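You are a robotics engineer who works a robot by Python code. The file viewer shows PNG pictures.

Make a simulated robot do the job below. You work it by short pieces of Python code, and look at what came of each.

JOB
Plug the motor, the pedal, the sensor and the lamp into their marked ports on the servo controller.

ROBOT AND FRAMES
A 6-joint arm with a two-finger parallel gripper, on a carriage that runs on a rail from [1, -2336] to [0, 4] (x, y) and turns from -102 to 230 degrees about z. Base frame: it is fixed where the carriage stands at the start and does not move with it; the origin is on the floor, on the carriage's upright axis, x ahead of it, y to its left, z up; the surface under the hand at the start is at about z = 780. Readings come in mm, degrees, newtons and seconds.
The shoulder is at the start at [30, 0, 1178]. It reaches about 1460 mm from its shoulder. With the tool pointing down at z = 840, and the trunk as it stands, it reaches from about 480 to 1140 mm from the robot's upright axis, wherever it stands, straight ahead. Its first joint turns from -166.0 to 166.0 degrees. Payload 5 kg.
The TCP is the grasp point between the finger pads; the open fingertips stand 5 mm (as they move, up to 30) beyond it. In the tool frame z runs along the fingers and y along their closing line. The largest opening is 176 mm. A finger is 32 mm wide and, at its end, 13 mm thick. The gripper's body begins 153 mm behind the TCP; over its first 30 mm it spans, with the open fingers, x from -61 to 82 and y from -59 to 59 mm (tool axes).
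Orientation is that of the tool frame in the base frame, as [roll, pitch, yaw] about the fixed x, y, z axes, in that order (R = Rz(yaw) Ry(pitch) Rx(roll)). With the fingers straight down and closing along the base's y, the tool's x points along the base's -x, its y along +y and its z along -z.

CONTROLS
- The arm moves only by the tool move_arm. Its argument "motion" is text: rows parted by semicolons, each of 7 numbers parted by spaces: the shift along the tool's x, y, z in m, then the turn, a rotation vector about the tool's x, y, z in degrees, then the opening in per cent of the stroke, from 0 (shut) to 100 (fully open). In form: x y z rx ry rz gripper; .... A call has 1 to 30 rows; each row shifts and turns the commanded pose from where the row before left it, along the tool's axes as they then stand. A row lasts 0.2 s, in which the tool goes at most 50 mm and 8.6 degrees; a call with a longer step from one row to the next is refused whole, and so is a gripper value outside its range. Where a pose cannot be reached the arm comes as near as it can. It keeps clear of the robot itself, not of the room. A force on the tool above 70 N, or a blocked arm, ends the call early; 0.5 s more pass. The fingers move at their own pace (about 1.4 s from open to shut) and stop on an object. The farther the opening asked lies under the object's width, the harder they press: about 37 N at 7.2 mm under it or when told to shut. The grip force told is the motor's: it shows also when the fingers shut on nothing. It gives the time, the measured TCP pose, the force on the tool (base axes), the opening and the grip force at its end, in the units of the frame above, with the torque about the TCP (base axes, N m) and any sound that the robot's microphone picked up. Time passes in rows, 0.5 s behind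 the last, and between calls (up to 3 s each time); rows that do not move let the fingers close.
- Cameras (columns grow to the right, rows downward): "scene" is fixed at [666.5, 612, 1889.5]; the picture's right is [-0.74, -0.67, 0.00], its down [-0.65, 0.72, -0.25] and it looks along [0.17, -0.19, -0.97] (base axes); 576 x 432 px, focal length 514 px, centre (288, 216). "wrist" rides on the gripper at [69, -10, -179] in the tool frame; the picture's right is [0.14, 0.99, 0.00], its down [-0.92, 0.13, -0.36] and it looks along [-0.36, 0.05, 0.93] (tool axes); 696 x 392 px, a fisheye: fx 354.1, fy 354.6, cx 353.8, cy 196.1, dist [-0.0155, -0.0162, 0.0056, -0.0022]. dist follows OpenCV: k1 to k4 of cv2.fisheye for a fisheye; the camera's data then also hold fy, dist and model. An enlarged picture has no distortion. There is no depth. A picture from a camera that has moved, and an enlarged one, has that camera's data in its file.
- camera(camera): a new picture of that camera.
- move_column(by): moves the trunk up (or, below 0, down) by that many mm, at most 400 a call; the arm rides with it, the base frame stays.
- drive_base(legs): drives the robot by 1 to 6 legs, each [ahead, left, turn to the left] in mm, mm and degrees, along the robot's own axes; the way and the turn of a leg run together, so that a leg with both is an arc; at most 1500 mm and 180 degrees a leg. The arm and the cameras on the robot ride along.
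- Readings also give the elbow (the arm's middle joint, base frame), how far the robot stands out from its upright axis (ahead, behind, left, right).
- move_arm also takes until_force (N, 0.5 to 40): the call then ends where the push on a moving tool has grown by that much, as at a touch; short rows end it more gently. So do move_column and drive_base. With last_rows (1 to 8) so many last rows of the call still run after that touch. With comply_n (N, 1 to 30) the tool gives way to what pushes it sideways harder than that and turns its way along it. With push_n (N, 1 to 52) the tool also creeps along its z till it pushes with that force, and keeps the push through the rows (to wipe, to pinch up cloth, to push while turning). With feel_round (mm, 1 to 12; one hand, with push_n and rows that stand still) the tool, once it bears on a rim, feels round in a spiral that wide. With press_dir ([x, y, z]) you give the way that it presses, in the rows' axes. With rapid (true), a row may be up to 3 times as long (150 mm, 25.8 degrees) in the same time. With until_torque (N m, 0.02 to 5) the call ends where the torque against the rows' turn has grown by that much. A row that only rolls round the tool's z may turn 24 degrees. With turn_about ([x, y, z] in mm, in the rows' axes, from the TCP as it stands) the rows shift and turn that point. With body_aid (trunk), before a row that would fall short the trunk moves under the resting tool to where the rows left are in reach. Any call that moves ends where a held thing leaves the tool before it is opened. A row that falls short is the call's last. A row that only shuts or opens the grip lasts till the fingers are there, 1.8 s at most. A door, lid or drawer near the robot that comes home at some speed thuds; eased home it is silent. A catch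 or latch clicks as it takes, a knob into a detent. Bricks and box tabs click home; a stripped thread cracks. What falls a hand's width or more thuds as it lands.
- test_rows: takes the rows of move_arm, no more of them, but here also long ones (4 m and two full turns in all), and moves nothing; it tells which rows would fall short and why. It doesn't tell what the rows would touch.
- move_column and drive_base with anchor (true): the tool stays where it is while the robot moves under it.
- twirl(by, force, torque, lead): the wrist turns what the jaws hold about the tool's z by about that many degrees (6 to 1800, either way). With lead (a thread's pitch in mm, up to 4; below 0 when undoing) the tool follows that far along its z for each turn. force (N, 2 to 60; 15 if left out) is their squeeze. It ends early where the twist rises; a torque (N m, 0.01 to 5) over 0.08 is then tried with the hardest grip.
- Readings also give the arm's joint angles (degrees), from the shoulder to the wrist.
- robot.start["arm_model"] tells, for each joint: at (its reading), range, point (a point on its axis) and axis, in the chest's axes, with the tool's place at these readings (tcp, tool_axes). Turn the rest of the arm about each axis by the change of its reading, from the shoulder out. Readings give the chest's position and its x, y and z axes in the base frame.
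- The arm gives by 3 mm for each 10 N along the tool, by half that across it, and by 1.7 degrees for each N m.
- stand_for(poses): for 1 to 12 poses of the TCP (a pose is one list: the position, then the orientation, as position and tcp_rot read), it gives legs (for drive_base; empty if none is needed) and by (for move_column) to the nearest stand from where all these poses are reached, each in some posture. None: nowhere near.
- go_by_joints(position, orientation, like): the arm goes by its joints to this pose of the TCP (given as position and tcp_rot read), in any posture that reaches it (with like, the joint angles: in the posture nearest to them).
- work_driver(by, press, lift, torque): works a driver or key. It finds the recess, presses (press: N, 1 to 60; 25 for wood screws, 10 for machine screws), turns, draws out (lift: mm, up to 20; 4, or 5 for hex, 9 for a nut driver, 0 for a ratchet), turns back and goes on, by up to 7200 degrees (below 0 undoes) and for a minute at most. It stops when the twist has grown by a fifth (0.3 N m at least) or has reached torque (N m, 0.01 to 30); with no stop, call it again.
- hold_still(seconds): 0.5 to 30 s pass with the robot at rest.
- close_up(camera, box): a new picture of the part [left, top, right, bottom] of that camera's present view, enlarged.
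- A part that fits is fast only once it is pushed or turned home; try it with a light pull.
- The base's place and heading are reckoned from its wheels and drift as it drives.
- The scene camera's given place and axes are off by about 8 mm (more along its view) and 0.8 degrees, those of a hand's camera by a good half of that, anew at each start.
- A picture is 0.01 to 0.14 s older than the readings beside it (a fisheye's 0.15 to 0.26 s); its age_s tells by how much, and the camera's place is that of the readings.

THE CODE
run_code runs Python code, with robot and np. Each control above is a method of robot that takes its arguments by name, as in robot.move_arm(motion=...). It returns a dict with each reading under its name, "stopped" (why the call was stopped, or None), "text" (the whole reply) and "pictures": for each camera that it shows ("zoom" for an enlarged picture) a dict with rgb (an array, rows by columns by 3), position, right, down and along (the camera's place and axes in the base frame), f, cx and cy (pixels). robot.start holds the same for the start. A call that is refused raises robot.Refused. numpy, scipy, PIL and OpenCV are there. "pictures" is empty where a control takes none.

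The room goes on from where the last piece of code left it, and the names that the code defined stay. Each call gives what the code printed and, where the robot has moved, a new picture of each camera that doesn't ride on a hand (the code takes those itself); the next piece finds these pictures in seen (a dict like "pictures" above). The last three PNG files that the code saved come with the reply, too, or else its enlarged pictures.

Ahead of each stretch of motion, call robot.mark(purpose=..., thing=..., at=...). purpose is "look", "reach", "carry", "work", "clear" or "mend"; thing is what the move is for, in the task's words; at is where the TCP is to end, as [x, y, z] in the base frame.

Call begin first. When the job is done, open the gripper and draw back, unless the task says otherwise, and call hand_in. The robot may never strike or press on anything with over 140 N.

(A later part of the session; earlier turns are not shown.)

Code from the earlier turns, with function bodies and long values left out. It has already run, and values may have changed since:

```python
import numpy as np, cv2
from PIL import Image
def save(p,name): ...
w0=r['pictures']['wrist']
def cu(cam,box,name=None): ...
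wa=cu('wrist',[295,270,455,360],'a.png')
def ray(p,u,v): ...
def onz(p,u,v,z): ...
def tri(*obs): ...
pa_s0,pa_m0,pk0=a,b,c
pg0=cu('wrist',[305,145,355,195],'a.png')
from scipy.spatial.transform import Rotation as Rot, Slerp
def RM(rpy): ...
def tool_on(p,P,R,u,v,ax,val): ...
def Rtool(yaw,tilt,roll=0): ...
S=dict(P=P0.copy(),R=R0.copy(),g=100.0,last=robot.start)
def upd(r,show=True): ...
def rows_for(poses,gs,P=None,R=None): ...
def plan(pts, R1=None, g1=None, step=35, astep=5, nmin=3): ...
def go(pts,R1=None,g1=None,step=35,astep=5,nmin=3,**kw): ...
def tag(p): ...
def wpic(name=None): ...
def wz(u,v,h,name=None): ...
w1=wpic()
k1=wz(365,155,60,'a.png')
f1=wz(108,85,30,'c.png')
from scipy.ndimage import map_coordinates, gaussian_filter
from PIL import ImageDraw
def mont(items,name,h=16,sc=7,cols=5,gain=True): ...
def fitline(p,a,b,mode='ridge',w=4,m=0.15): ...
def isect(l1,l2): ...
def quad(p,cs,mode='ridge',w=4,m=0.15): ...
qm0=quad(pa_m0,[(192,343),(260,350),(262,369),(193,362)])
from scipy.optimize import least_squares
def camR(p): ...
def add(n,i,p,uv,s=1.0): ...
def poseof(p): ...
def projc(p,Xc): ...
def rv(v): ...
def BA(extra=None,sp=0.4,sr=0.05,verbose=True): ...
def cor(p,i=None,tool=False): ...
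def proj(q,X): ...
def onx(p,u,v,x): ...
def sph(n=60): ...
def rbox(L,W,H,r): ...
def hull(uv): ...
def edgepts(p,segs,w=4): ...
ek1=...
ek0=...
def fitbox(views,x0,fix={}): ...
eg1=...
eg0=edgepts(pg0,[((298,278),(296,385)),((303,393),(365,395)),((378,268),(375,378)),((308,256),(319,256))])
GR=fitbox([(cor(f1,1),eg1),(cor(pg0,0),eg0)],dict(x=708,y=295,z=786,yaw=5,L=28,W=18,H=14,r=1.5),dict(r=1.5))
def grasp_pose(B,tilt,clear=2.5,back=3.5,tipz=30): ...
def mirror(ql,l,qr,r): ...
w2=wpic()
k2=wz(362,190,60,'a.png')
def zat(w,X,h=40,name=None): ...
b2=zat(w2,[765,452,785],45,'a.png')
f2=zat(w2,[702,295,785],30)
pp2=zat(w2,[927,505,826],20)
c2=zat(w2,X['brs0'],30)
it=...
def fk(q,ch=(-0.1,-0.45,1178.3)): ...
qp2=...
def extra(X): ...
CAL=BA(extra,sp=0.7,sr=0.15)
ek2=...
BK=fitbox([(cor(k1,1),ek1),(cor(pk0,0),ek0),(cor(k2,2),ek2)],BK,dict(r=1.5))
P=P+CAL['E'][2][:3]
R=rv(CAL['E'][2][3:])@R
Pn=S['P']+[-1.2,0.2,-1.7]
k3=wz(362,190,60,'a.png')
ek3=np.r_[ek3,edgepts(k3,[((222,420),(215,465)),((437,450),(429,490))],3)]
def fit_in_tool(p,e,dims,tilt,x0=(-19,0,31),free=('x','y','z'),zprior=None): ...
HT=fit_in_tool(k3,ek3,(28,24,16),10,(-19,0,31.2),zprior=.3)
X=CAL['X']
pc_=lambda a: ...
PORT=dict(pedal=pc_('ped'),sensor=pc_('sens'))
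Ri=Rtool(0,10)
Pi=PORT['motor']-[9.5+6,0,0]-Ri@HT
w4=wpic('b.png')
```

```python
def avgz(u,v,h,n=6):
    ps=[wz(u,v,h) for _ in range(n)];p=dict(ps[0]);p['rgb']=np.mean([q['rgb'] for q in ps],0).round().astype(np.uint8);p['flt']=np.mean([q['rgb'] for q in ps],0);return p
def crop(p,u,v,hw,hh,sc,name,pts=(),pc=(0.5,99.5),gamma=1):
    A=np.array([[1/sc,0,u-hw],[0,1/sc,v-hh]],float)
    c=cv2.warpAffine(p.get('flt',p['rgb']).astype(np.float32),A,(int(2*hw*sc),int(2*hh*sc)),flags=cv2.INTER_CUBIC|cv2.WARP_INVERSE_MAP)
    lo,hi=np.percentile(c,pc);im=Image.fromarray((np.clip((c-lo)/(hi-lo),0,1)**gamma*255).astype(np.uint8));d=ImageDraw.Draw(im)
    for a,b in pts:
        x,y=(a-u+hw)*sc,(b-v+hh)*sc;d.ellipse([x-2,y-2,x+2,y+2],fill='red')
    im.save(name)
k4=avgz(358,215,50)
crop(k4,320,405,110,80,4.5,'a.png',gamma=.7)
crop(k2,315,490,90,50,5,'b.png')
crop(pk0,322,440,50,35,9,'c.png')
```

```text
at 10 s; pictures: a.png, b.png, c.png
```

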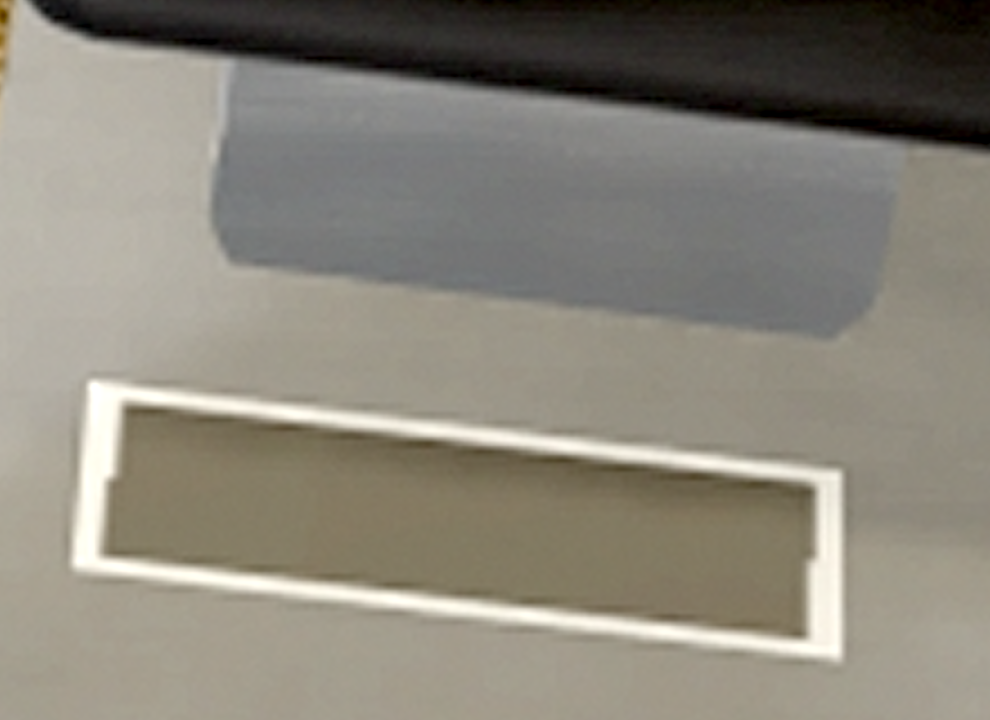

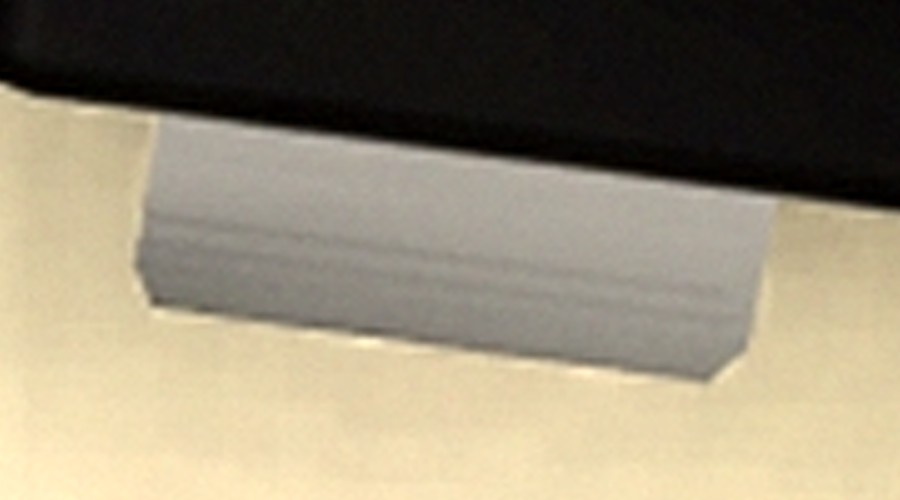

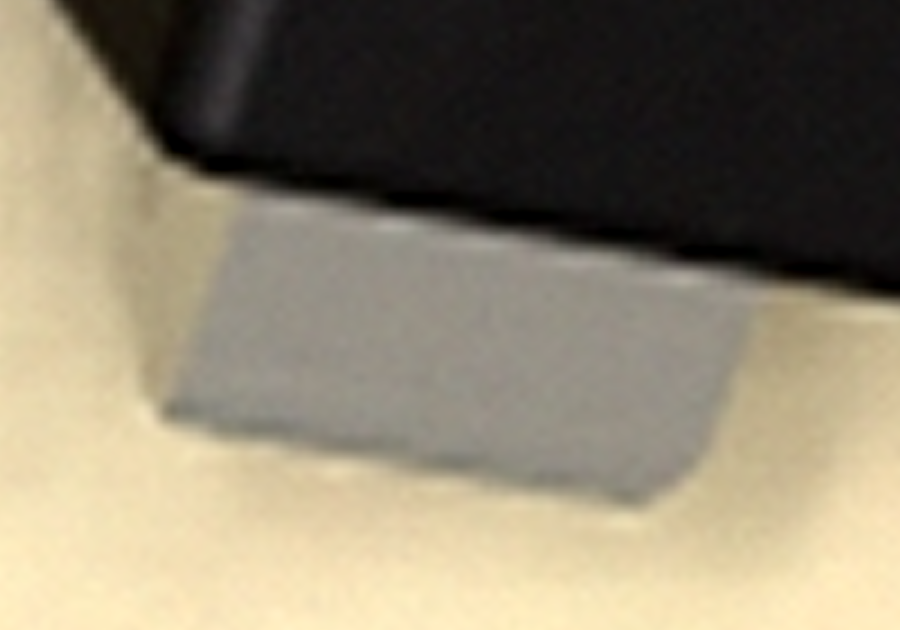

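```python
X=CAL['X']
sp4=zat(w4,PORT['sensor'],28);c4=zat(w4,X['brs0'],30);l4=zat(w4,X['brl'],28)
def ridgequad(p,cs,w=7):
    # centre line of the bright frame by intensity-weighted centroid
    g=gaussian_filter(p.get('flt',p['rgb']).astype(float).mean(2),1.6);cs=np.array(cs,float)
    for it in range(3):
        L=[]
        for i in range(4):
            a,b=cs[i],cs[(i+1)%4];t=(b-a)/np.linalg.norm(b-a);n=np.array([-t[1],t[0]]);ss=np.arange(-w,w+.01,.05);pt=[]
            for s in np.linspace(.2,.8,15):
                Q=a+(b-a)*s+ss[:,None]*n;pr=map_coordinates(g,[Q[:,1],Q[:,0]],order=3,prefilter=False);pt.append((s,ss[np.argmax(pr)]))
            k=np.polyfit(*np.array(pt).T,1);L.append((a+n*k[1],b+n*(k[0]+k[1])))
        cs=np.array([isect(L[i-1],L[i]) for i in range(4)]);w=3
    return cs
def findquad(p,cs,R=45):
    g=gaussian_filter(p.get('flt',p['rgb']).astype(float).mean(2),1.5)-gaussian_filter(p.get('flt',p['rgb']).astype(float).mean(2),5);cs=np.array(cs,float)
    E=np.concatenate([cs[i]+np.linspace(0,1,20)[:,None]*(cs[(i+1)%4]-cs[i]) for i in range(4)])
    best=max((np.percentile(map_coordinates(g,[E[:,1]+dy,E[:,0]+dx],order=1),25),dx,dy) for dx in range(-R,R+1) for dy in range(-R,R+1))
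    return ridgequad(p,cs+best[1:],4)
qm4=ridgequad(k4,[(232,411),(394,431),(394,469),(229,450)]);print(qm4)
qs4=findquad(sp4,proj(cor(sp4),[X['sens%d'%k] for k in range(4)]));print(qs4)
mont([(sp4,*c) for c in qs4]+[(k4,*c) for c in qm4],'a.png',cols=4)
mont([(p,*proj(cor(p),X[n])) for p,n in [(c4,'brs0'),(c4,'brs1'),(l4,'brl')]],'b.png',h=30,sc=5)
```

```text
[[233.73 411.44]
 [394.75 430.65]
 [393.11 469.69]
 [228.17 450.26]]
[[332.58 315.37]
 [487.49 333.85]
 [437.37 395.13]
 [276.44 376.16]]
at 10 s; pictures: a.png, b.png
```

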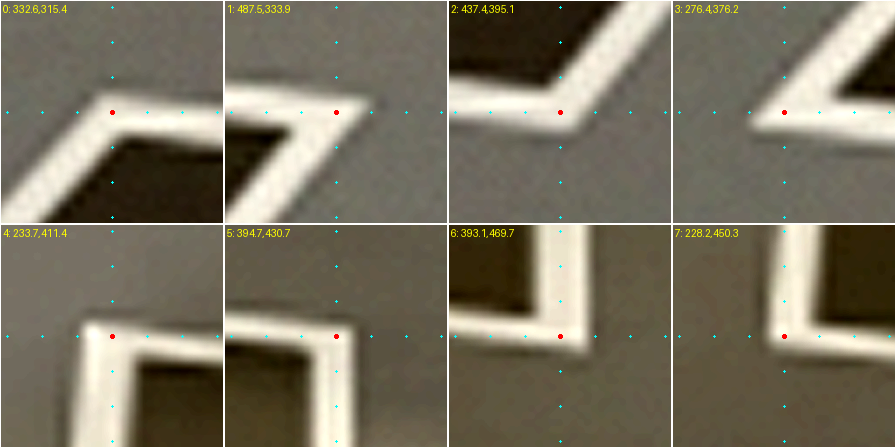

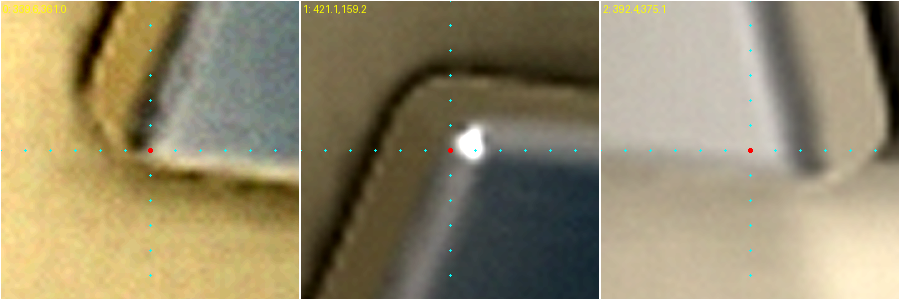

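```python
qm0=ridgequad(pa_m0,qm0,3)
for k in range(4):
    add('mot%d'%k,0,pa_m0,qm0[k],.7);add('mot%d'%k,4,k4,qm4[k],.5);add('sens%d'%k,4,sp4,qs4[k],.5)
add('brs0',4,c4,proj(cor(c4),X['brs0'])+[-1,2],2);add('brs1',4,c4,(425.3,157.7),1.5);add('brl',4,l4,(402.5,379.5),2)
def extra(X):
    ns=[a+str(k) for a in ('ped','mot','sens') for k in range(4)]+['L','Pp'];Q=np.array([X[n] for n in ns])
    k=np.polyfit(Q[:,1],Q[:,0],1)
    zs=lambda a:np.mean([X[a+str(k)][2] for k in range(4)])
    return np.r_[(Q[:,0]-np.polyval(k,Q[:,1]))/0.05,(zs('ped')-zs('sens'))/0.05,(zs('ped')-zs('mot'))/0.05,(X['brl'][2]-X['brs0'][2])/0.2,(X['bl0'][2]+X['bl1'][2]-X['gr0'][2]-X['gr1'][2])/0.3]
CAL=BA(extra,sp=1.0,sr=0.12)
def truepose(p,i): P,R=poseof(p);return P+CAL['E'][i][:3],rv(CAL['E'][i][3:])@R
X=CAL['X'];PORT.update(pedal=pc_('ped'),sensor=pc_('sens'),motor=pc_('mot'));PORT['lamp']=(PORT['sensor']+PORT['motor'])/2;print(PORT)
BK=fitbox([(cor(k1,1),ek1),(cor(pk0,0),ek0),(cor(k2,2),ek2)],BK,dict(r=1.5));print(BK)
P,R=truepose(k2,2);h2=R.T@(np.array([BK['x'],BK['y'],BK['z']])-P);print(h2)
HT=fit_in_tool(k3,ek3,(BK['L'],BK['W'],BK['H']),10,(-19,0,h2[2]-0.6),zprior=.3);print(HT)
P,R=truepose(k4,4);print(P,Rot.from_matrix(R).as_euler('xyz',degrees=True),'front',P+R@HT)
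q=cor(k4,4);zc=(P+R@HT)[2]
cv=lambda x,y:(320-110+x/4.5,405-80+y/4.5)
print('nose',[onz(q,*cv(*c),zc+dz) for c,dz in [((211,215),2.2),((875,300),2.2),((228,262),1.3),((836,340),1.3),((232,70),2.2),((905,155),2.2)]])
print('same pixel check',onz(cor(k3,tool=True),252,523,30),onz(cor(k4,tool=True),*cv(228,262),30))
```

```text
cost 39.21343010123362 dof 93 dr [0.02 0.08 0.09] [0.06 0.15 0.09] dp [-0.2  -5.32  1.48] [0.57 0.26 1.52]
{0: array([-0.05, -0.2 , -0.05, -0.01, -0.  ,  0.  ]), 1: array([-0.42,  0.09, -0.9 , -0.03,  0.05,  0.  ]), 2: array([ 0.57,  0.3 ,  0.53,  0.13, -0.02,  0.03]), 4: array([-0.09, -0.18,  0.37, -0.02, -0.02, -0.03])}
[[ 15.83  21.19  29.16]
 [-15.51  27.57 -60.63]
 [ 15.48  27.55 -60.58]
 [ 15.95  88.03   4.7 ]
 [-15.93  88.03   4.69]]
L [927.12 480.06 846.23] [1.13 0.65 1.75]
Pp [927.12 529.85 846.28] [1.15 0.68 1.75]
bk0 [763.24 542.29 784.38] [1.03 0.61 1.99]
bl0 [780.59 445.93 787.12] [0.92 0.56 1.82]
bl1 [780.79 457.68 787.06] [0.92 0.55 1.82]
brl [899.04 260.03 778.11] [1.21 0.89 1.86]
brs0 [899.22 569.22 778.1 ] [1.18 0.73 1.86]
brs1 [876.12 569.17 777.76] [1.12 0.7  1.85]
gr0 [718.72 290.11 787.02] [0.88 0.73 1.81]
gr1 [717.57 301.87 787.16] [0.87 0.71 1.81]
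mot0 [927.11 436.72 822.67] [1.13 0.65 1.79]
mot1 [927.11 452.75 822.68] [1.13 0.64 1.79]
mot2 [927.1  452.57 829.12] [1.13 0.64 1.78]
mot3 [927.11 436.53 829.12] [1.13 0.65 1.78]
ped0 [927.12 498.16 820.95] [1.14 0.66 1.79]
ped1 [927.12 511.88 820.98] [1.14 0.66 1.79]
ped2 [927.12 511.85 830.84] [1.14 0.66 1.77]
ped3 [927.11 498.15 830.83] [1.14 0.65 1.77]
sens0 [927.09 317.23 820.99] [1.15 0.76 1.79]
sens1 [927.08 330.95 821.04] [1.15 0.74 1.79]
sens2 [927.1  330.92 830.84] [1.14 0.73 1.77]
sens3 [927.12 317.15 830.77] [1.15 0.75 1.77]
{'pedal': array([927.12, 505.01, 825.9 ]), 'sensor': array([927.1 , 324.06, 825.91]), 'motor': array([927.11, 444.65, 825.9 ]), 'lamp': array([927.1 , 384.35, 825.9 ])}
res [-1.4  0.1 -0.2 -0.2  0.3  0.3 -0.1 -0.4 -0.9 -0.7 -0.  -0.6 -1.2 -1.7 -0.8 -0.7  0.3  0.3  0.7  0.9  0.1 -0.6 -0.9 -0.8 -0.2 -0.2 -1.5  0.4 -0.3  0.5 -0.7
 -0.5  0.9  0.9  0.2  0.3  1.7  1.6  1.3  1.2]
{'x': 754.35, 'y': 549.27, 'z': 783.48, 'yaw': -2.89, 'L': 27.81, 'W': 23.88, 'H': 15.77, 'r': 1.5}
[-17.53   0.4   32.27]
res [ 1.1  0.9  0.3  1.5 -0.1 -0.1 -1.9 -0.7 -2.5 -0.1  0.1]
[-19.81   0.31  31.7 ]
[886.43 445.31 852.95] [179.95  10.14 179.59] front [911.51 445.47 825.24]
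nose [array([918.85, 438.29, 827.44]), array([918.99, 452.48, 827.44]), array([920.64, 438.82, 826.54]), array([920.78, 451.9 , 826.54]), array([915.12, 438.3 , 827.44]), array([915.21, 452.55, 827.44])]
same pixel check [-28.06  -6.3   30.  ] [-28.13  -6.35  30.  ]
at 10 s; pictures: none, as the robot has not moved
```

```python
def lin(ds,dR=None,about=None,g=None,**kw):
    # ds: cumulative base-frame shifts of the point 'about' (tool frame); dR is made in the first row(s)
    about=np.zeros(3) if about is None else about;g=S['g'] if g is None else g
    R1=S['R'] if dR is None else dR@S['R'];A=S['P']+S['R']@about
    poses=[(A+np.array(d,float)-R1@about,R1) for d in ds]
    gs=g if isinstance(g,list) else [g]*len(ds)
    r=robot.move_arm(motion=rows_for(poses,gs),**kw);S['g']=gs[-1];upd(r)
    extra_=[l for l in r['text'].split('\n') if l.split(':')[0] not in ('time','position','tcp_rot','contact_force','wrist_torque','grip_width','finger_force','joint angles','elbow',"joints allow a turn about the tool's z of",'trunk travel left (down, up)','robot x, y, heading','stands out','chest position','chest axes')]
    if extra_: print(extra_)
    return r
robot.mark(purpose='work',thing='motor plug',at=[902,444.6,853.6])
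dy,dz=-0.74,0.62
r=lin([(x,dy,dz) for x in (1.5,3,4.5,6,7.5,9,10.5,12,13.5,15,16.5)],rv([0,0,0.4]),HT,until_force=12)
k5=wz(358,215,50,'a.png')
```

```text
t 12.9 pos [899.3, 443.9, 853.2] rot [180.0, 9.6, -179.9] F [2.7, 2.7, 1.2] T [0.01, 0.04, 0.1] grip 23.9 37.1 stopped stopped in row 11: the force on the tool changed by as much as was asked; the commanded pose now lies on the row's line, as far along as the tool got
["stopped in row 11: the force on the tool changed by as much as was asked; the commanded pose now lies on the row's line, as far along as the tool got"]
at 13 s; pictures: scene, a.png
```

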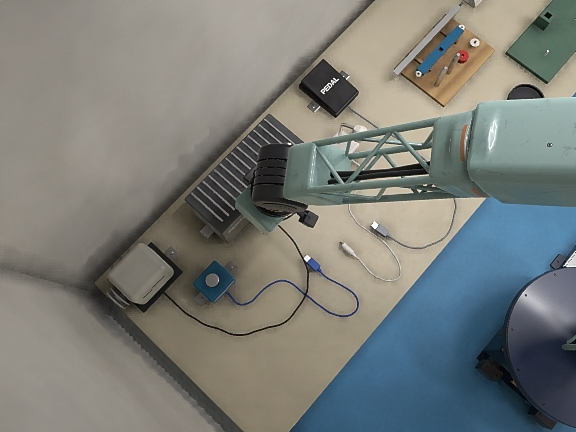

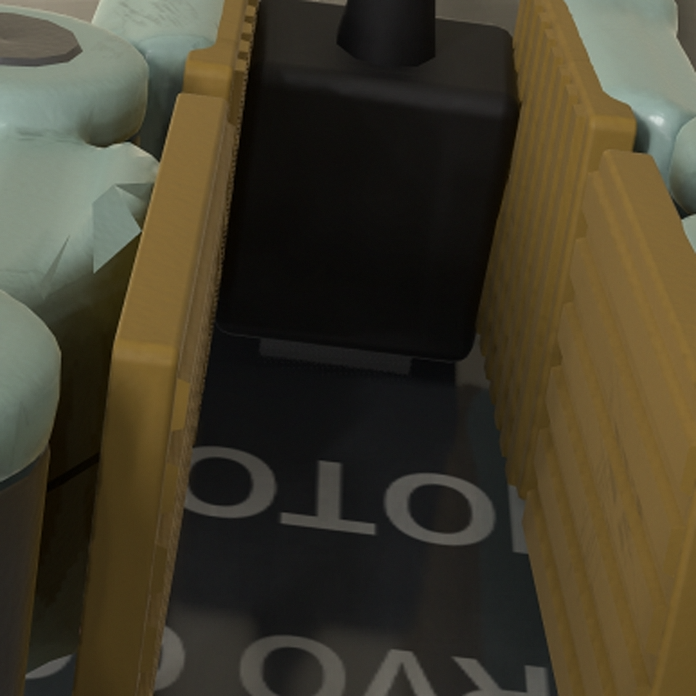

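```python
k5=avgz(358,215,50)
crop(k5,335,380,130,80,3.5,'a.png',gamma=.7)
def face_shift(pa,ia,pb,mask_poly,x0):
    # how far the hand has shifted between two pictures, by warping the face's lettering
    qa=cor(pa,ia);m=np.zeros(pa['rgb'].shape[:2],np.uint8);cv2.fillPoly(m,[np.array(mask_poly)],1);vv,uu=np.nonzero(m);uu,vv=uu[::3],vv[::3]
    D=np.c_[(uu-qa['cx'])/qa['f'],(vv-qa['cy'])/qa['f'],np.ones(len(uu))]@np.array([qa['right'],qa['down'],qa['along']]);W=qa['position']+D*((927.1-qa['position'][0])/D[:,:1])
    qb=dict(qa);qb['cx'],qb['cy'],qb['f']=pb['cx']-.5,pb['cy']-.5,pb['f'];x=np.array(x0,float)
    for sg in (8,3,1.2):
        ga=gaussian_filter(pa.get('flt',pa['rgb']).astype(float).mean(2),sg)[vv,uu];ga=(ga-ga.mean())/ga.std();gb=gaussian_filter(pb.get('flt',pb['rgb']).astype(float).mean(2),sg)
        def res(x):
            uv=proj(qb,W-[x[0],x[1],x0[2]]);b=map_coordinates(gb,[uv[:,1],uv[:,0]],order=1);return (b-b.mean())/b.std()-ga
        s=least_squares(res,x[:2],diff_step=1e-3);x=s.x
    return x,np.std(s.fun)
print(face_shift(k4,4,k5,[(200,560),(460,585),(460,675),(200,655)],[13,-.7,.66]))
```

```text
(array([13.01, -1.13]), np.float64(0.294355429854116))
at 13 s; pictures: a.png
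```

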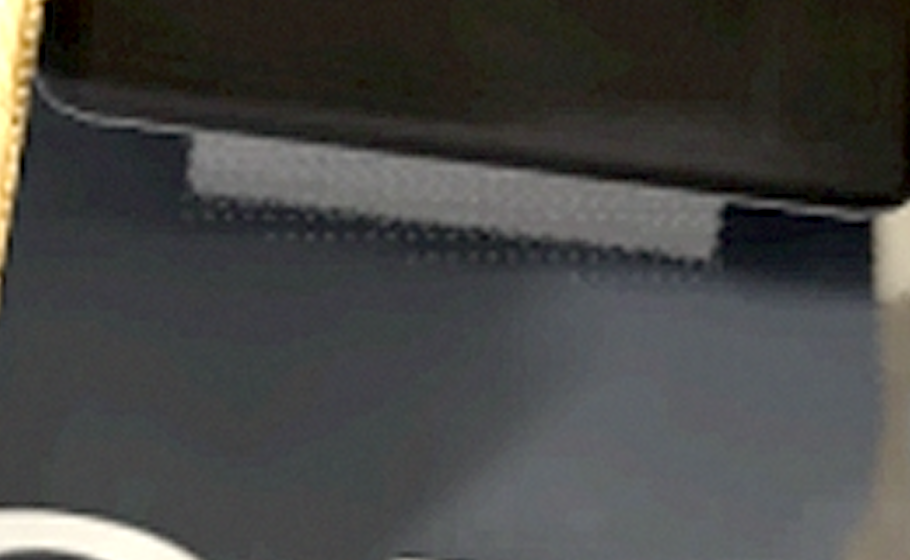

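```python
robot.mark(purpose='work',thing='motor plug',at=[902,444.4,853.4])
r=lin([(x,0.3,0.2) for x in (1,2,3,4,5,6,7,8)],None,HT,until_force=28)
k6=avgz(358,215,50);save(k6,'a.png')
print(face_shift(k4,4,k6,[(200,560),(460,585),(460,675),(200,655)],[15,-.7,.66]))
```

```text
t 14.8 pos [900.8, 443.6, 852.8] rot [179.9, 9.6, -179.8] F [-13.1, 1.2, 1.4] T [0.04, 0.25, 0.01] grip 23.9 36.9 stopped None
['heard: snap']
(array([15.64, -1.08]), np.float64(0.3493999694217301))
at 15 s; pictures: scene, a.png
```

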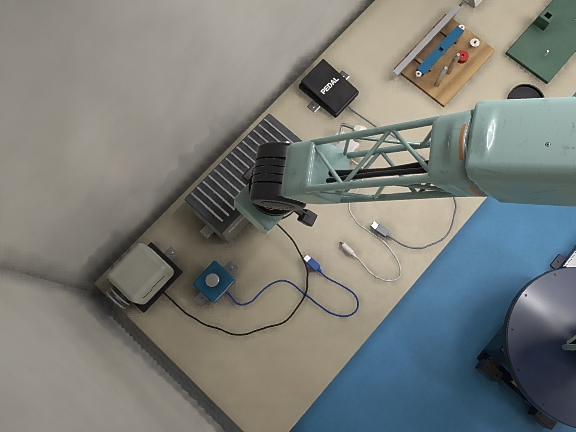

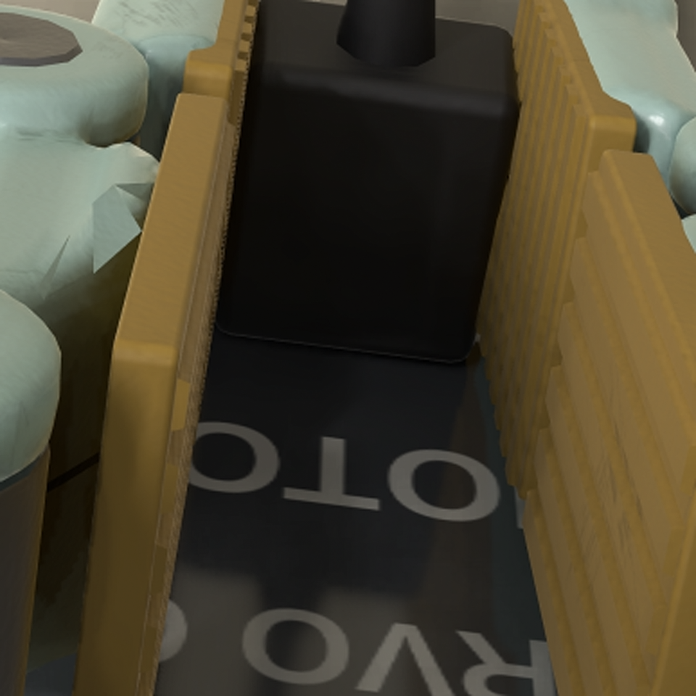

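```python
robot.mark(purpose='work',thing='motor plug',at=[900.5,444,853])
r=lin([(-x,0,0) for x in (1.5,3,4.5,5.5,6.2)],None,HT,until_force=17)
k7=avgz(358,215,50,3)
print(face_shift(k4,4,k7,[(200,560),(460,585),(460,675),(200,655)],[15,-.7,.66]))
s7=cu('scene',[280,190,420,300],'a.png')
```

```text
t 16.1 pos [900.5, 443.5, 852.5] rot [179.7, 10.3, -179.7] F [4.7, 3.3, 0.0] T [0.11, -0.15, 0.05] grip 23.9 37.3 stopped None
(array([15.34, -1.16]), np.float64(0.3441429235456215))
at 16 s; pictures: scene, a.png
```

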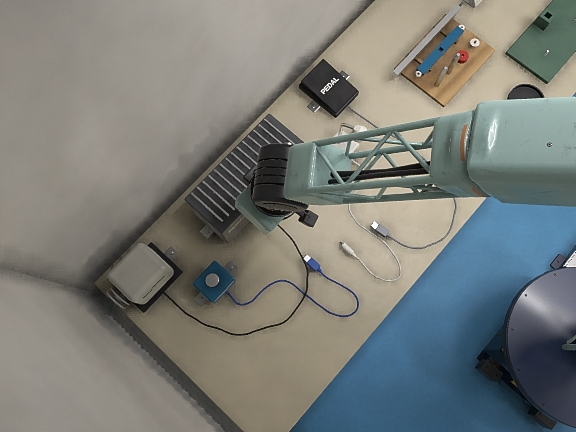

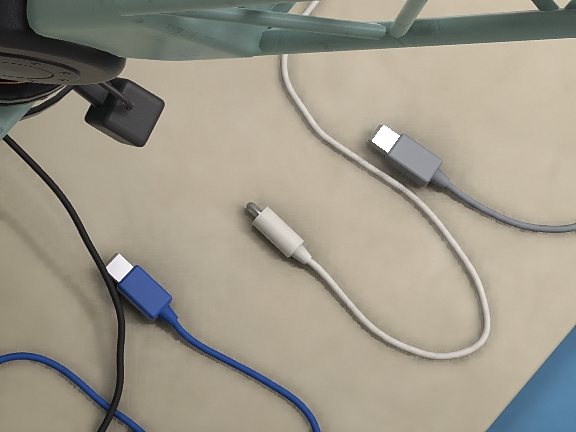

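```python
ZT=775.6
GR=fitbox([(cor(f1,1),eg1),(cor(pg0,0),eg0[:-2])],GR,dict(r=1.5));print(GR)
print('white lead',[onz(cor(pg0,0),*uv,ZT+1.8) for uv in [(418,240),(411,300),(411,380),(411,450)]],[onz(cor(f1,1),*uv,ZT+1.8) for uv in [(405,100),(428,200),(467,310),(530,445)]])
Pg,Rg=grasp_pose(GR,5,clear=5.2,back=4);print(Pg)
robot.mark(purpose='clear',thing='motor plug',at=[885,444,905])
upd(robot.move_arm(motion='0 0 0 0 0 0 21'));S['g']=21
robot.mark(purpose='reach',thing='pedal plug',at=Pg.tolist())
go([S['P']+[-12,0,70],S['P']+[-40,0,80],Pg+[0,0,110],Pg+[0,0,60],Pg],Rg,19,step=30)
w8=wpic('b.png');k8=wz(362,190,60,'a.png')
```

```text
res [-0.2  0.2 -0.1  0.2  0.1 -0.2  0.2  0.2 -0.2 -0.1  0.1 -0.   0.1 -0.3 -0.1  0.2]
{'x': 707.13, 'y': 294.98, 'z': 783.07, 'yaw': 5.76, 'L': 28.0, 'W': 17.17, 'H': 13.32, 'r': 1.5}
white lead [array([672.94, 309.02, 777.4 ]), array([686.7 , 309.15, 777.4 ]), array([705.13, 311.4 , 777.4 ]), array([721.62, 313.41, 777.4 ])] [array([658.72, 309.96, 777.4 ]), array([671.71, 307.89, 777.4 ]), array([686.7 , 307.56, 777.4 ]), array([706.27, 309.53, 777.4 ])]
[684.69 292.72 812.08]
t 17.1 pos [900.4, 443.4, 852.4] rot [179.5, 10.5, -179.7] F [0.4, 0.2, -0.5] T [0.02, -0.07, 0.0] grip 36.8 0.0 stopped None
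t 21.2 pos [683.3, 293.5, 816.9] rot [-179.8, 4.6, -174.4] F [-0.1, -0.6, 0.3] T [0.04, -0.06, -0.01] grip 33.5 0.0 stopped None
at 21 s; pictures: scene, b.png, a.png
```

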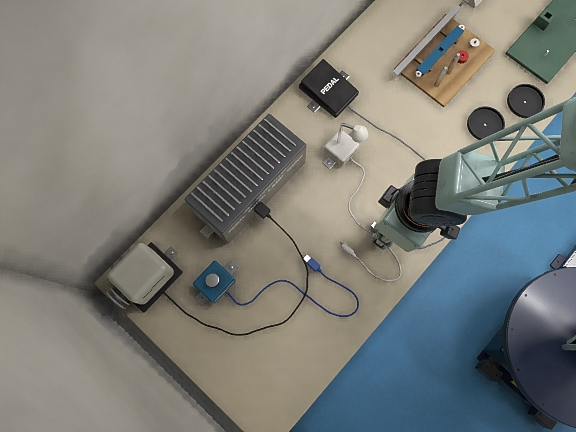

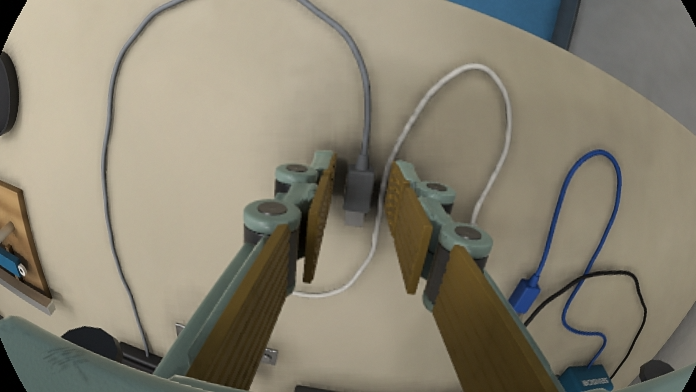

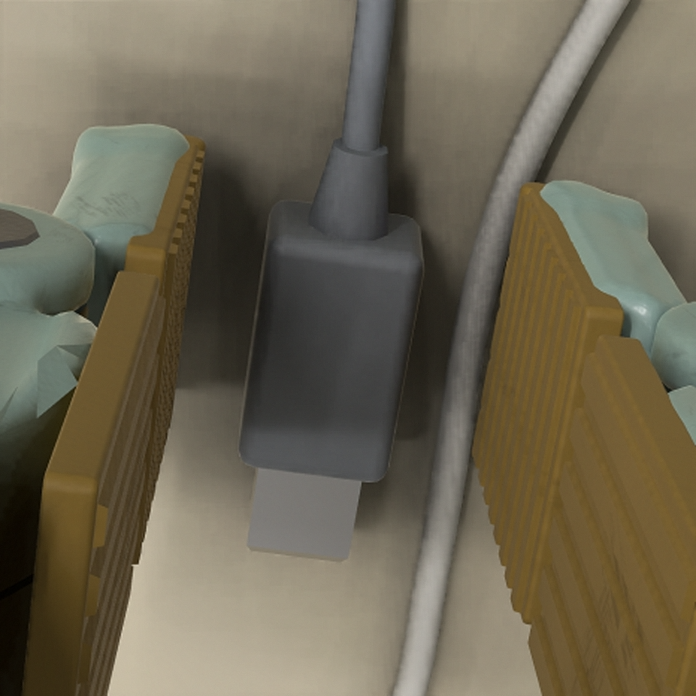

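```python
print(poseof(k8)[0],fk(k8['q']))
X=CAL['X']
eg8=edgepts(k8,[((264,255),(240,445)),((252,467),(372,481)),((421,290),(391,465)),((281,200),(308,203)),((390,212),(408,215))])
nl=fitline(k8,(256,475),(249,542),'edge');nr=fitline(k8,(360,488),(349,552),'edge');nf=fitline(k8,(255,550),(342,560),'edge')
print(isect(nl,nf),isect(nr,nf))
b8=zat(w8,[765,452,783],30,'b.png');l8=zat(w8,X['brl'],25)
mont([(k8,*isect(nl,nf)),(k8,*isect(nr,nf)),(k8,*proj(cor(k8),X['gr0'])),(l8,*proj(cor(l8),X['brl']))],'a.png',h=25,sc=5)
print(fit_in_tool(k8,eg8,(27.9,16.9,13.8),4.6))
P,R=poseof(k8);print(R.T@(np.array([GR['x'],GR['y'],782.5])-P),S['R'].T@(np.array([GR['x'],GR['y'],782.5])-S['P']))
q=cor(k8)
print('white lead',[onz(q,*uv,ZT+1.8) for uv in [(557,100),(505,190),(473,290),(459,380),(446,480)]], 'dia',np.linalg.norm(onz(q,419,560,777.5)-onz(q,451,565,777.5)))
```

```text
[683.8  293.69 815.94] (array([683.95, 293.65, 816.  ]), array([-179.86,    4.73, -174.35]))
[246.45 549.55] [347.08 562.9 ]
res [-0.9  0.5  0.   0.2  0.6 -1.2 -0.7 -0.6  0.9  0.7]
[-20.32  -0.38  35.05]
[-20.5   -0.95  35.26] [-21.02  -0.73  36.21]
white lead [array([661.48, 311.83, 777.4 ]), array([672.8, 309.2, 777.4]), array([685.26, 309.  , 777.4 ]), array([696.58, 310.47, 777.4 ]), array([709.68, 312.48, 777.4 ])] dia 3.9572711418669186
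at 21 s; pictures: b.png, a.png
```

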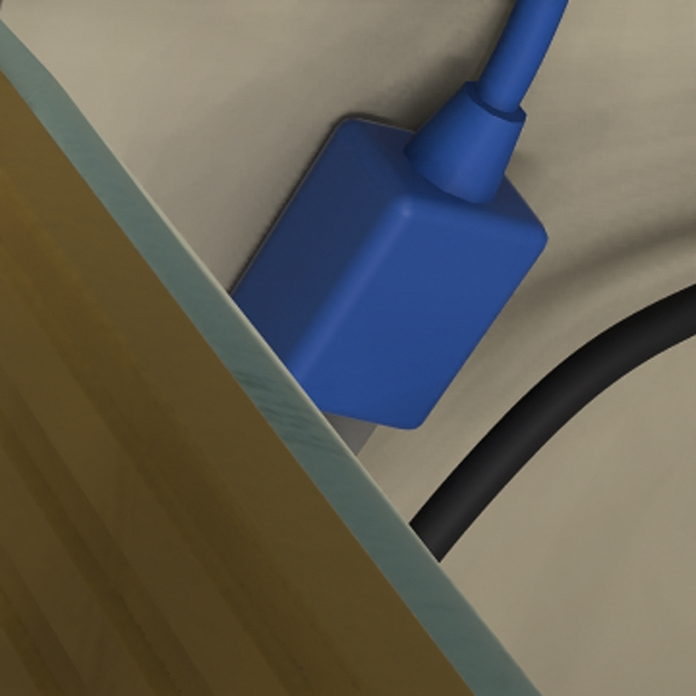

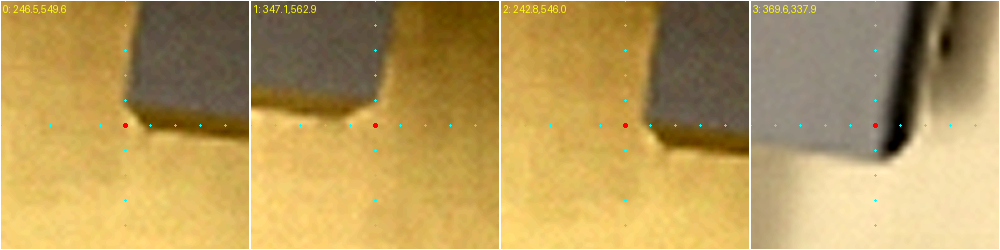

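```python
add('gr0',8,k8,(246.3,545.3));add('gr1',8,k8,(347.3,557.8));add('brl',8,l8,(370.5,344),2)
robot.mark(purpose='reach',thing='pedal plug',at=[684,293,812])
r=lin([(0.2,-0.2,-2.5),(0.3,-0.3,-4),(0.3,-0.3,-4),(0.3,-0.3,-4)],g=[19,19,0,0])
k9=wz(362,190,60,'a.png')
```

```text
t 22.7 pos [683.7, 294.3, 812.9] rot [-179.7, 4.2, -174.2] F [-0.5, 0.8, 0.9] T [0.06, 0.08, -0.04] grip 17.5 36.5 stopped None
['mean force: [-0.56, 0.89, 1.52]']
at 23 s; pictures: scene, a.png
```

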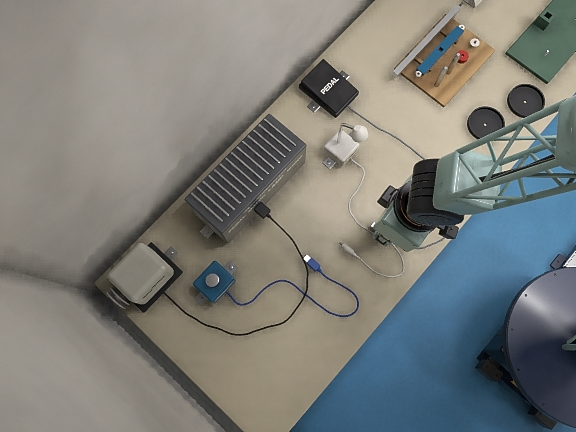

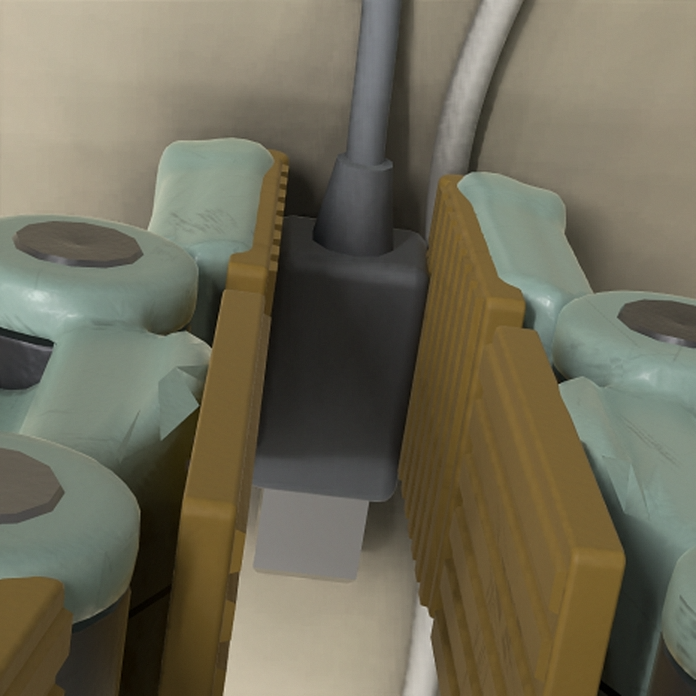

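```python
q=cor(w0,0)
def clen(px):
    Q=np.array([onz(q,*uv,ZT+2) for uv in px]);return Q[0],np.linalg.norm(np.diff(Q,axis=0),axis=1).sum()
print('grey',clen([(224,277),(217,230),(214,180),(217,140),(235,107),(260,93),(280,90),(305,100),(322,120),(328,140),(329,156)]))
print('white',clen([(272,248),(274,228),(285,221),(315,221),(330,212),(337,195),(337,165),(345,135),(360,115),(372,113),(384,128),(386,150),(378,177)]))
print('blue',clen([(489,270),(493,252),(485,243),(465,242),(452,230),(451,205),(457,175),(454,150),(440,138),(427,143),(421,165),(420,200)]))
robot.mark(purpose='carry',thing='pedal plug',at=[886,505,855])
go([S['P']+[0,0,45],S['P']+[30,2,60]],None,0,step=20)
w10=wpic('b.png');k10=wz(362,190,60,'a.png')
```

```text
grey (array([947.61, 110.33, 777.6 ]), np.float64(569.0927042019337))
white (array([862.6 , 208.07, 777.6 ]), np.float64(464.48675413339464))
blue (array([859.22, 629.26, 777.6 ]), np.float64(455.56028562462546))
t 24.3 pos [713.2, 294.3, 871.1] rot [-179.8, 4.1, -174.3] F [0.8, 0.1, -0.6] T [0.02, 0.0, 0.02] grip 17.5 36.9 stopped None
at 24 s; pictures: scene, b.png, a.png
```

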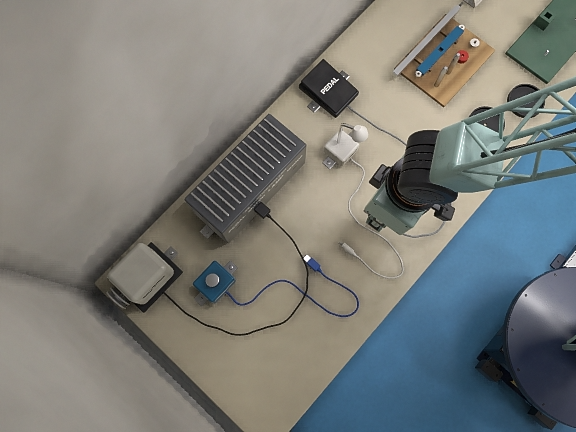

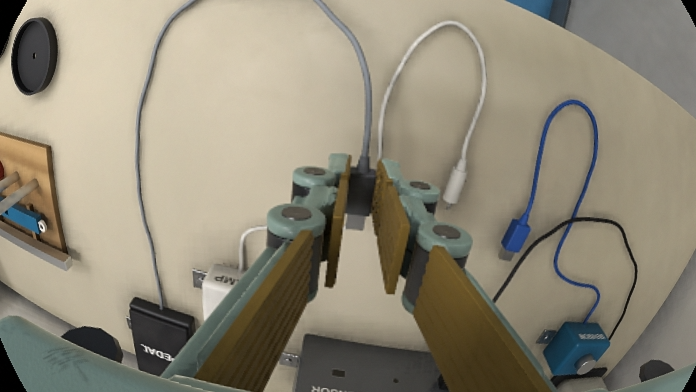

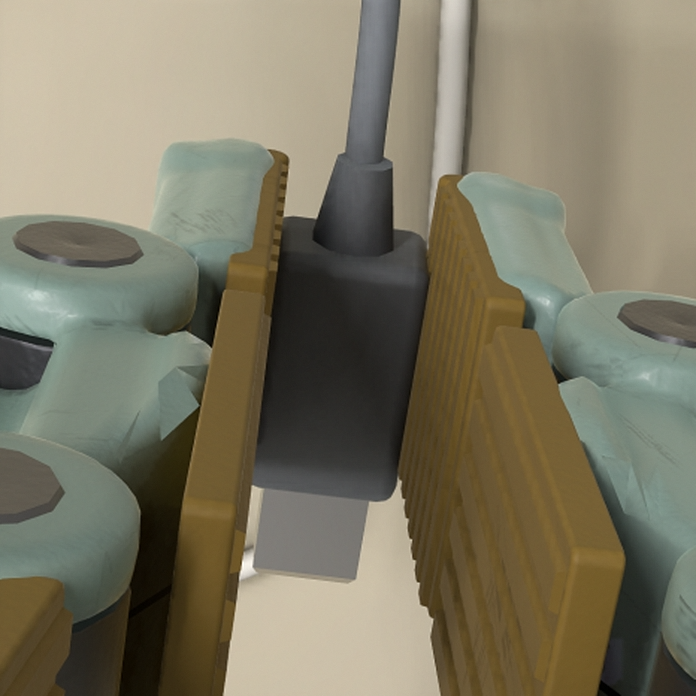

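```python
print(poseof(k9)[0],Rot.from_matrix(poseof(k9)[1]).as_euler('xyz',degrees=True),fk(k9['q']))
eg10=np.r_[edgepts(k10,[((265,487),(378,500)),((290,216),(312,218)),((396,228),(412,231))]),edgepts(k10,[((404,440),(397,485))],3)]
TG=4.3
print(fit_in_tool(k10,eg10,(27.9,16.9,13.8),TG))
HG=fit_in_tool(k10,eg10,(27.9,16.9,13.8),TG,(-20,0,31.6),zprior=.3);print(HG)
qt=cor(k10,tool=True)
for nm,p,l,r_ in [('k8',k8,((256,475),(249,542)),((360,488),(349,552))),('k10',k10,((262,494),(254,562)),((367,506),(358,574)))]:
    qt=cor(p,tool=True);Rp=Rtool(0,TG);q2=dict(qt)
    for k in ('position','right','down','along'): q2[k]=Rp@qt[k]
    zz=(Rp@(HG if nm=='k10' else np.array([-20.32,-.38,35.05])))[2]+4.1
    print(nm,[onz(q2,*c,zz) for s in (l,r_) for c in fitline(p,*s,'edge')])
Ri=Rtool(0,TG);Pi=PORT['pedal']-[12+6,0,0]-Ri@HG;print(Pi)
go([[800,300,885],[850,380,895],[850,505,895],[860,505,860],Pi+[0,0,1]],Ri,0,step=28)
w11=wpic('b.png');k11=avgz(358,220,50);save(k11,'a.png')
```

```text
[683.55 292.55 811.95] [-179.77    4.22 -174.4 ] (array([683.79, 292.29, 812.18]), array([-179.67,    4.15, -174.34]))
res [ 0.3 -0.3 -0.4 -0.1  0.3  0.2 -0.3  0.4]
[-20.82   0.07  30.8 ]
res [ 0.9  0.3 -0.1  0.2  0.5  0.5 -0.3  0.4 -0.4]
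[-21.05   0.15  31.47]
k8 [array([ 24.83,  -6.7 , -29.33]), array([ 33.63,  -6.46, -29.33]), array([ 24.8 ,   5.37, -29.33]), array([ 33.29,   5.35, -29.33])]
k10 [array([ 25.19,  -5.71, -25.7 ]), array([ 34.06,  -5.6 , -25.7 ]), array([ 25.02,   6.21, -25.7 ]), array([ 33.92,   6.25, -25.7 ])]
[885.77 504.87 855.7 ]
t 28.0 pos [886.1, 506.2, 858.3] rot [-179.9, 4.9, 179.8] F [0.2, 0.4, 0.2] T [0.0, -0.01, -0.04] grip 17.5 37.0 stopped None
at 28 s; pictures: scene, b.png, a.png
```

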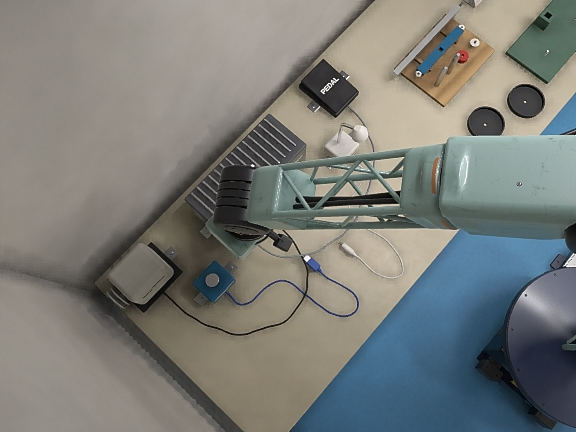

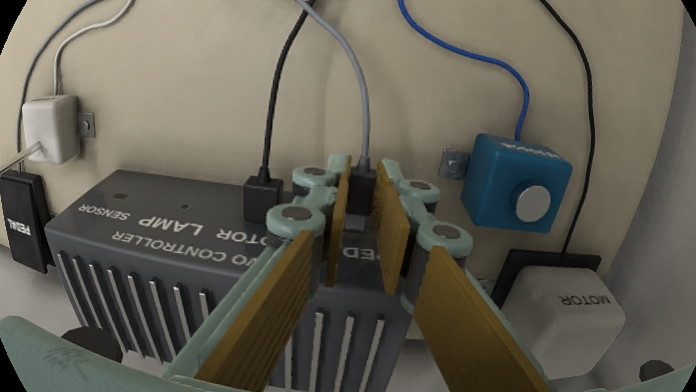

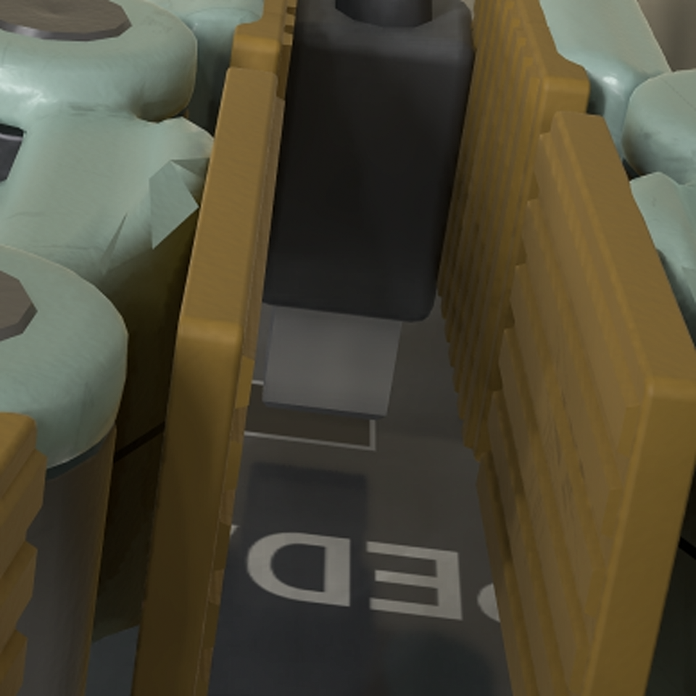

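```python
X=CAL['X']
sp11=zat(w11,PORT['sensor'],22);c11=zat(w11,X['brs0'],30);l11=zat(w11,X['brl'],20);lp11=zat(w11,PORT['lamp'],25,'c.png')
qs11=findquad(sp11,proj(cor(sp11),[X['sens%d'%k] for k in range(4)]))
top=fitline(k11,(250,433.5),(370,447.5),'ridge',3);rt=fitline(k11,(373,424),(373,445),'ridge',3)
p2=isect(top,rt);print(p2)
mont([(sp11,*c) for c in qs11]+[(k11,*p2),(k11,263,401),(k11,387,416)],'a.png',cols=4)
mont([(p,*proj(cor(p),X[n])) for p,n in [(c11,'brs0'),(c11,'brs1'),(l11,'brl')]],'b.png',h=30,sc=5)
print([proj(cor(p),X[n]) for p,n in [(c11,'brs0'),(c11,'brs1'),(l11,'brl')]])
```

```text
[373.   448.66]
[array([344.32, 360.29]), array([398.5 , 151.68]), array([385.9 , 370.98])]
at 28 s; pictures: c.png, a.png, b.png
```

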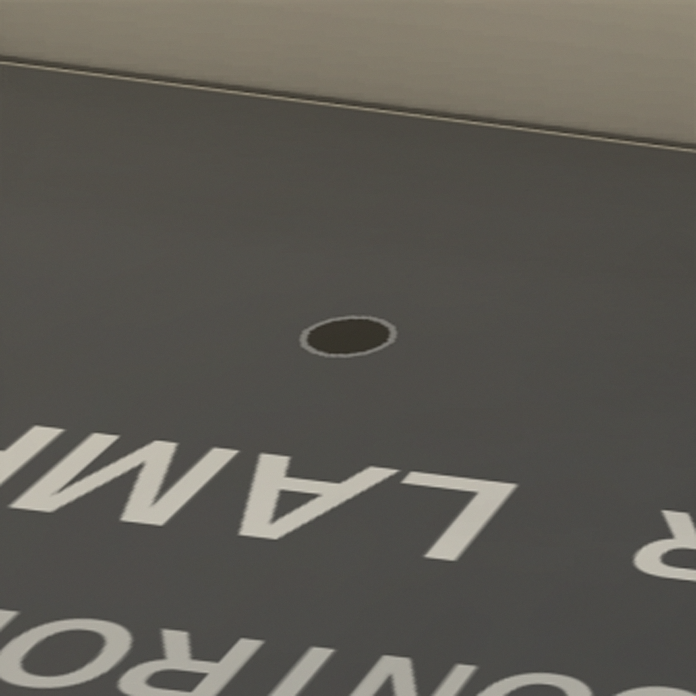

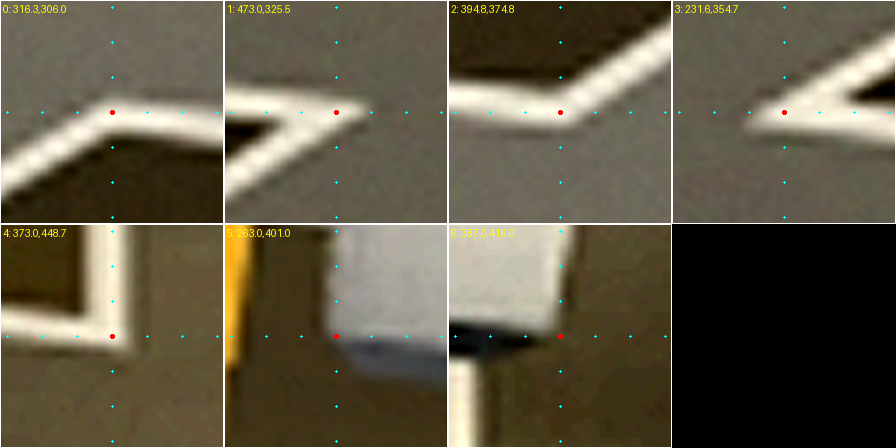

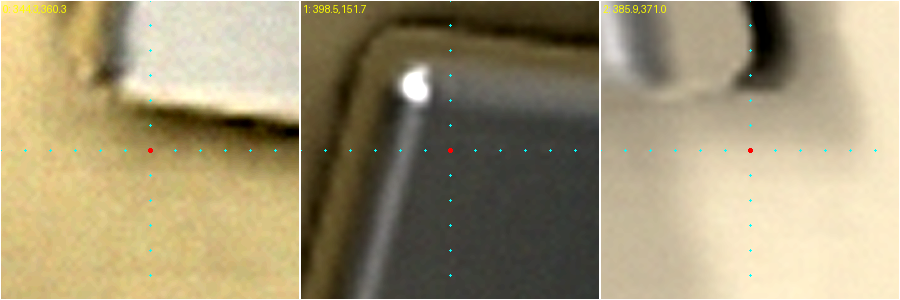

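```python
for k in range(4): add('sens%d'%k,11,sp11,qs11[k],.7)
add('ped2',11,k11,p2,.3);add('brs0',11,c11,(337.5,349),2);add('brs1',11,c11,(391.5,138.7),1.5);add('brl',11,l11,(366.5,358),2)
add('lampc',11,lp11,(348.3,336),.7);add('lampc',0,pa_s0,(461,378),.7)
CAL=BA(extra,sp=1.0,sr=0.12,verbose=False);print(CAL['E'])
X=CAL['X'];PORT.update(pedal=pc_('ped'),sensor=pc_('sens'),motor=pc_('mot'),lamp=X['lampc']);print(PORT)
print('noses on table',X['gr0'],X['gr1'],X['bl0'],X['bl1'])
P,R=truepose(k8,8);print('k8',P,'nose in tool',R.T@(X['gr0']-P),R.T@(X['gr1']-P))
P,R=truepose(k11,11);print(P,Rot.from_matrix(R).as_euler('xyz',degrees=True),'front',P+R@HG)
Rp=Rtool(0,TG);NG=HG+Rp.T@[11.5,0,0];print('tip centre',P+R@NG)
q=cor(k11,11);zt=(P+R@NG)[2]+4
a_,b_=onz(q,261.5,401,zt),onz(q,386.7,415.7,zt);print(a_,b_,(a_+b_)/2)
for n_ in (a_,b_):
    m=n_.copy();m[0]=2*PORT['pedal'][0]-m[0];print('mirror',proj(q,m))
crop(k11,315,440,85,65,5.5,'a.png',[proj(q,n_*[-1,1,1]+[2*PORT['pedal'][0],0,0]) for n_ in (a_,b_)],pc=(1,85))
# nose height of the like blue plug
q2=cor(b2,2);o,d=ray(q2,468,436);print('blue nose lower corner',o+d*(X['bl1'][1]-o[1])/d[1])
```

```text
{0: array([-0.08, -0.07, -0.08, -0.  , -0.01,  0.01]), 1: array([-0.63, -0.21, -0.59, -0.04,  0.03, -0.01]), 2: array([ 0.24, -0.04,  0.95,  0.11, -0.06,  0.02]), 4: array([-0.81, -0.42,  0.68, -0.01, -0.07, -0.03]), 8: array([ 0.38, -0.05, -0.44,  0.01,  0.05, -0.01]), 11: array([ 0.9 ,  0.85, -0.43,  0.  ,  0.07,  0.  ])}
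{'pedal': array([926.05, 504.63, 826.87]), 'sensor': array([925.96, 324.06, 826.87]), 'motor': array([926.02, 444.36, 826.87]), 'lamp': array([925.91, 384.24, 826.97])}
noses on table [718.02 290.28 788.13] [716.88 301.93 788.18] [779.85 445.75 788.18] [780.06 457.48 788.12]
k8 [684.18 293.64 815.5 ] nose in tool [-31.01  -6.6   30.01] [-31.01   5.11  29.95]
[885.94 505.8  858.84] [-179.9     4.97  179.87] front [909.64 505.83 829.31]
tip centre [921.13 505.81 829.45]
[921.24 500.02 833.45] [921.16 512.07 833.45] [921.2  506.04 833.45]
mirror [249.24 485.12]
mirror [371.97 500.85]
blue nose lower corner [780.14 457.48 779.72]
at 28 s; pictures: a.png
```

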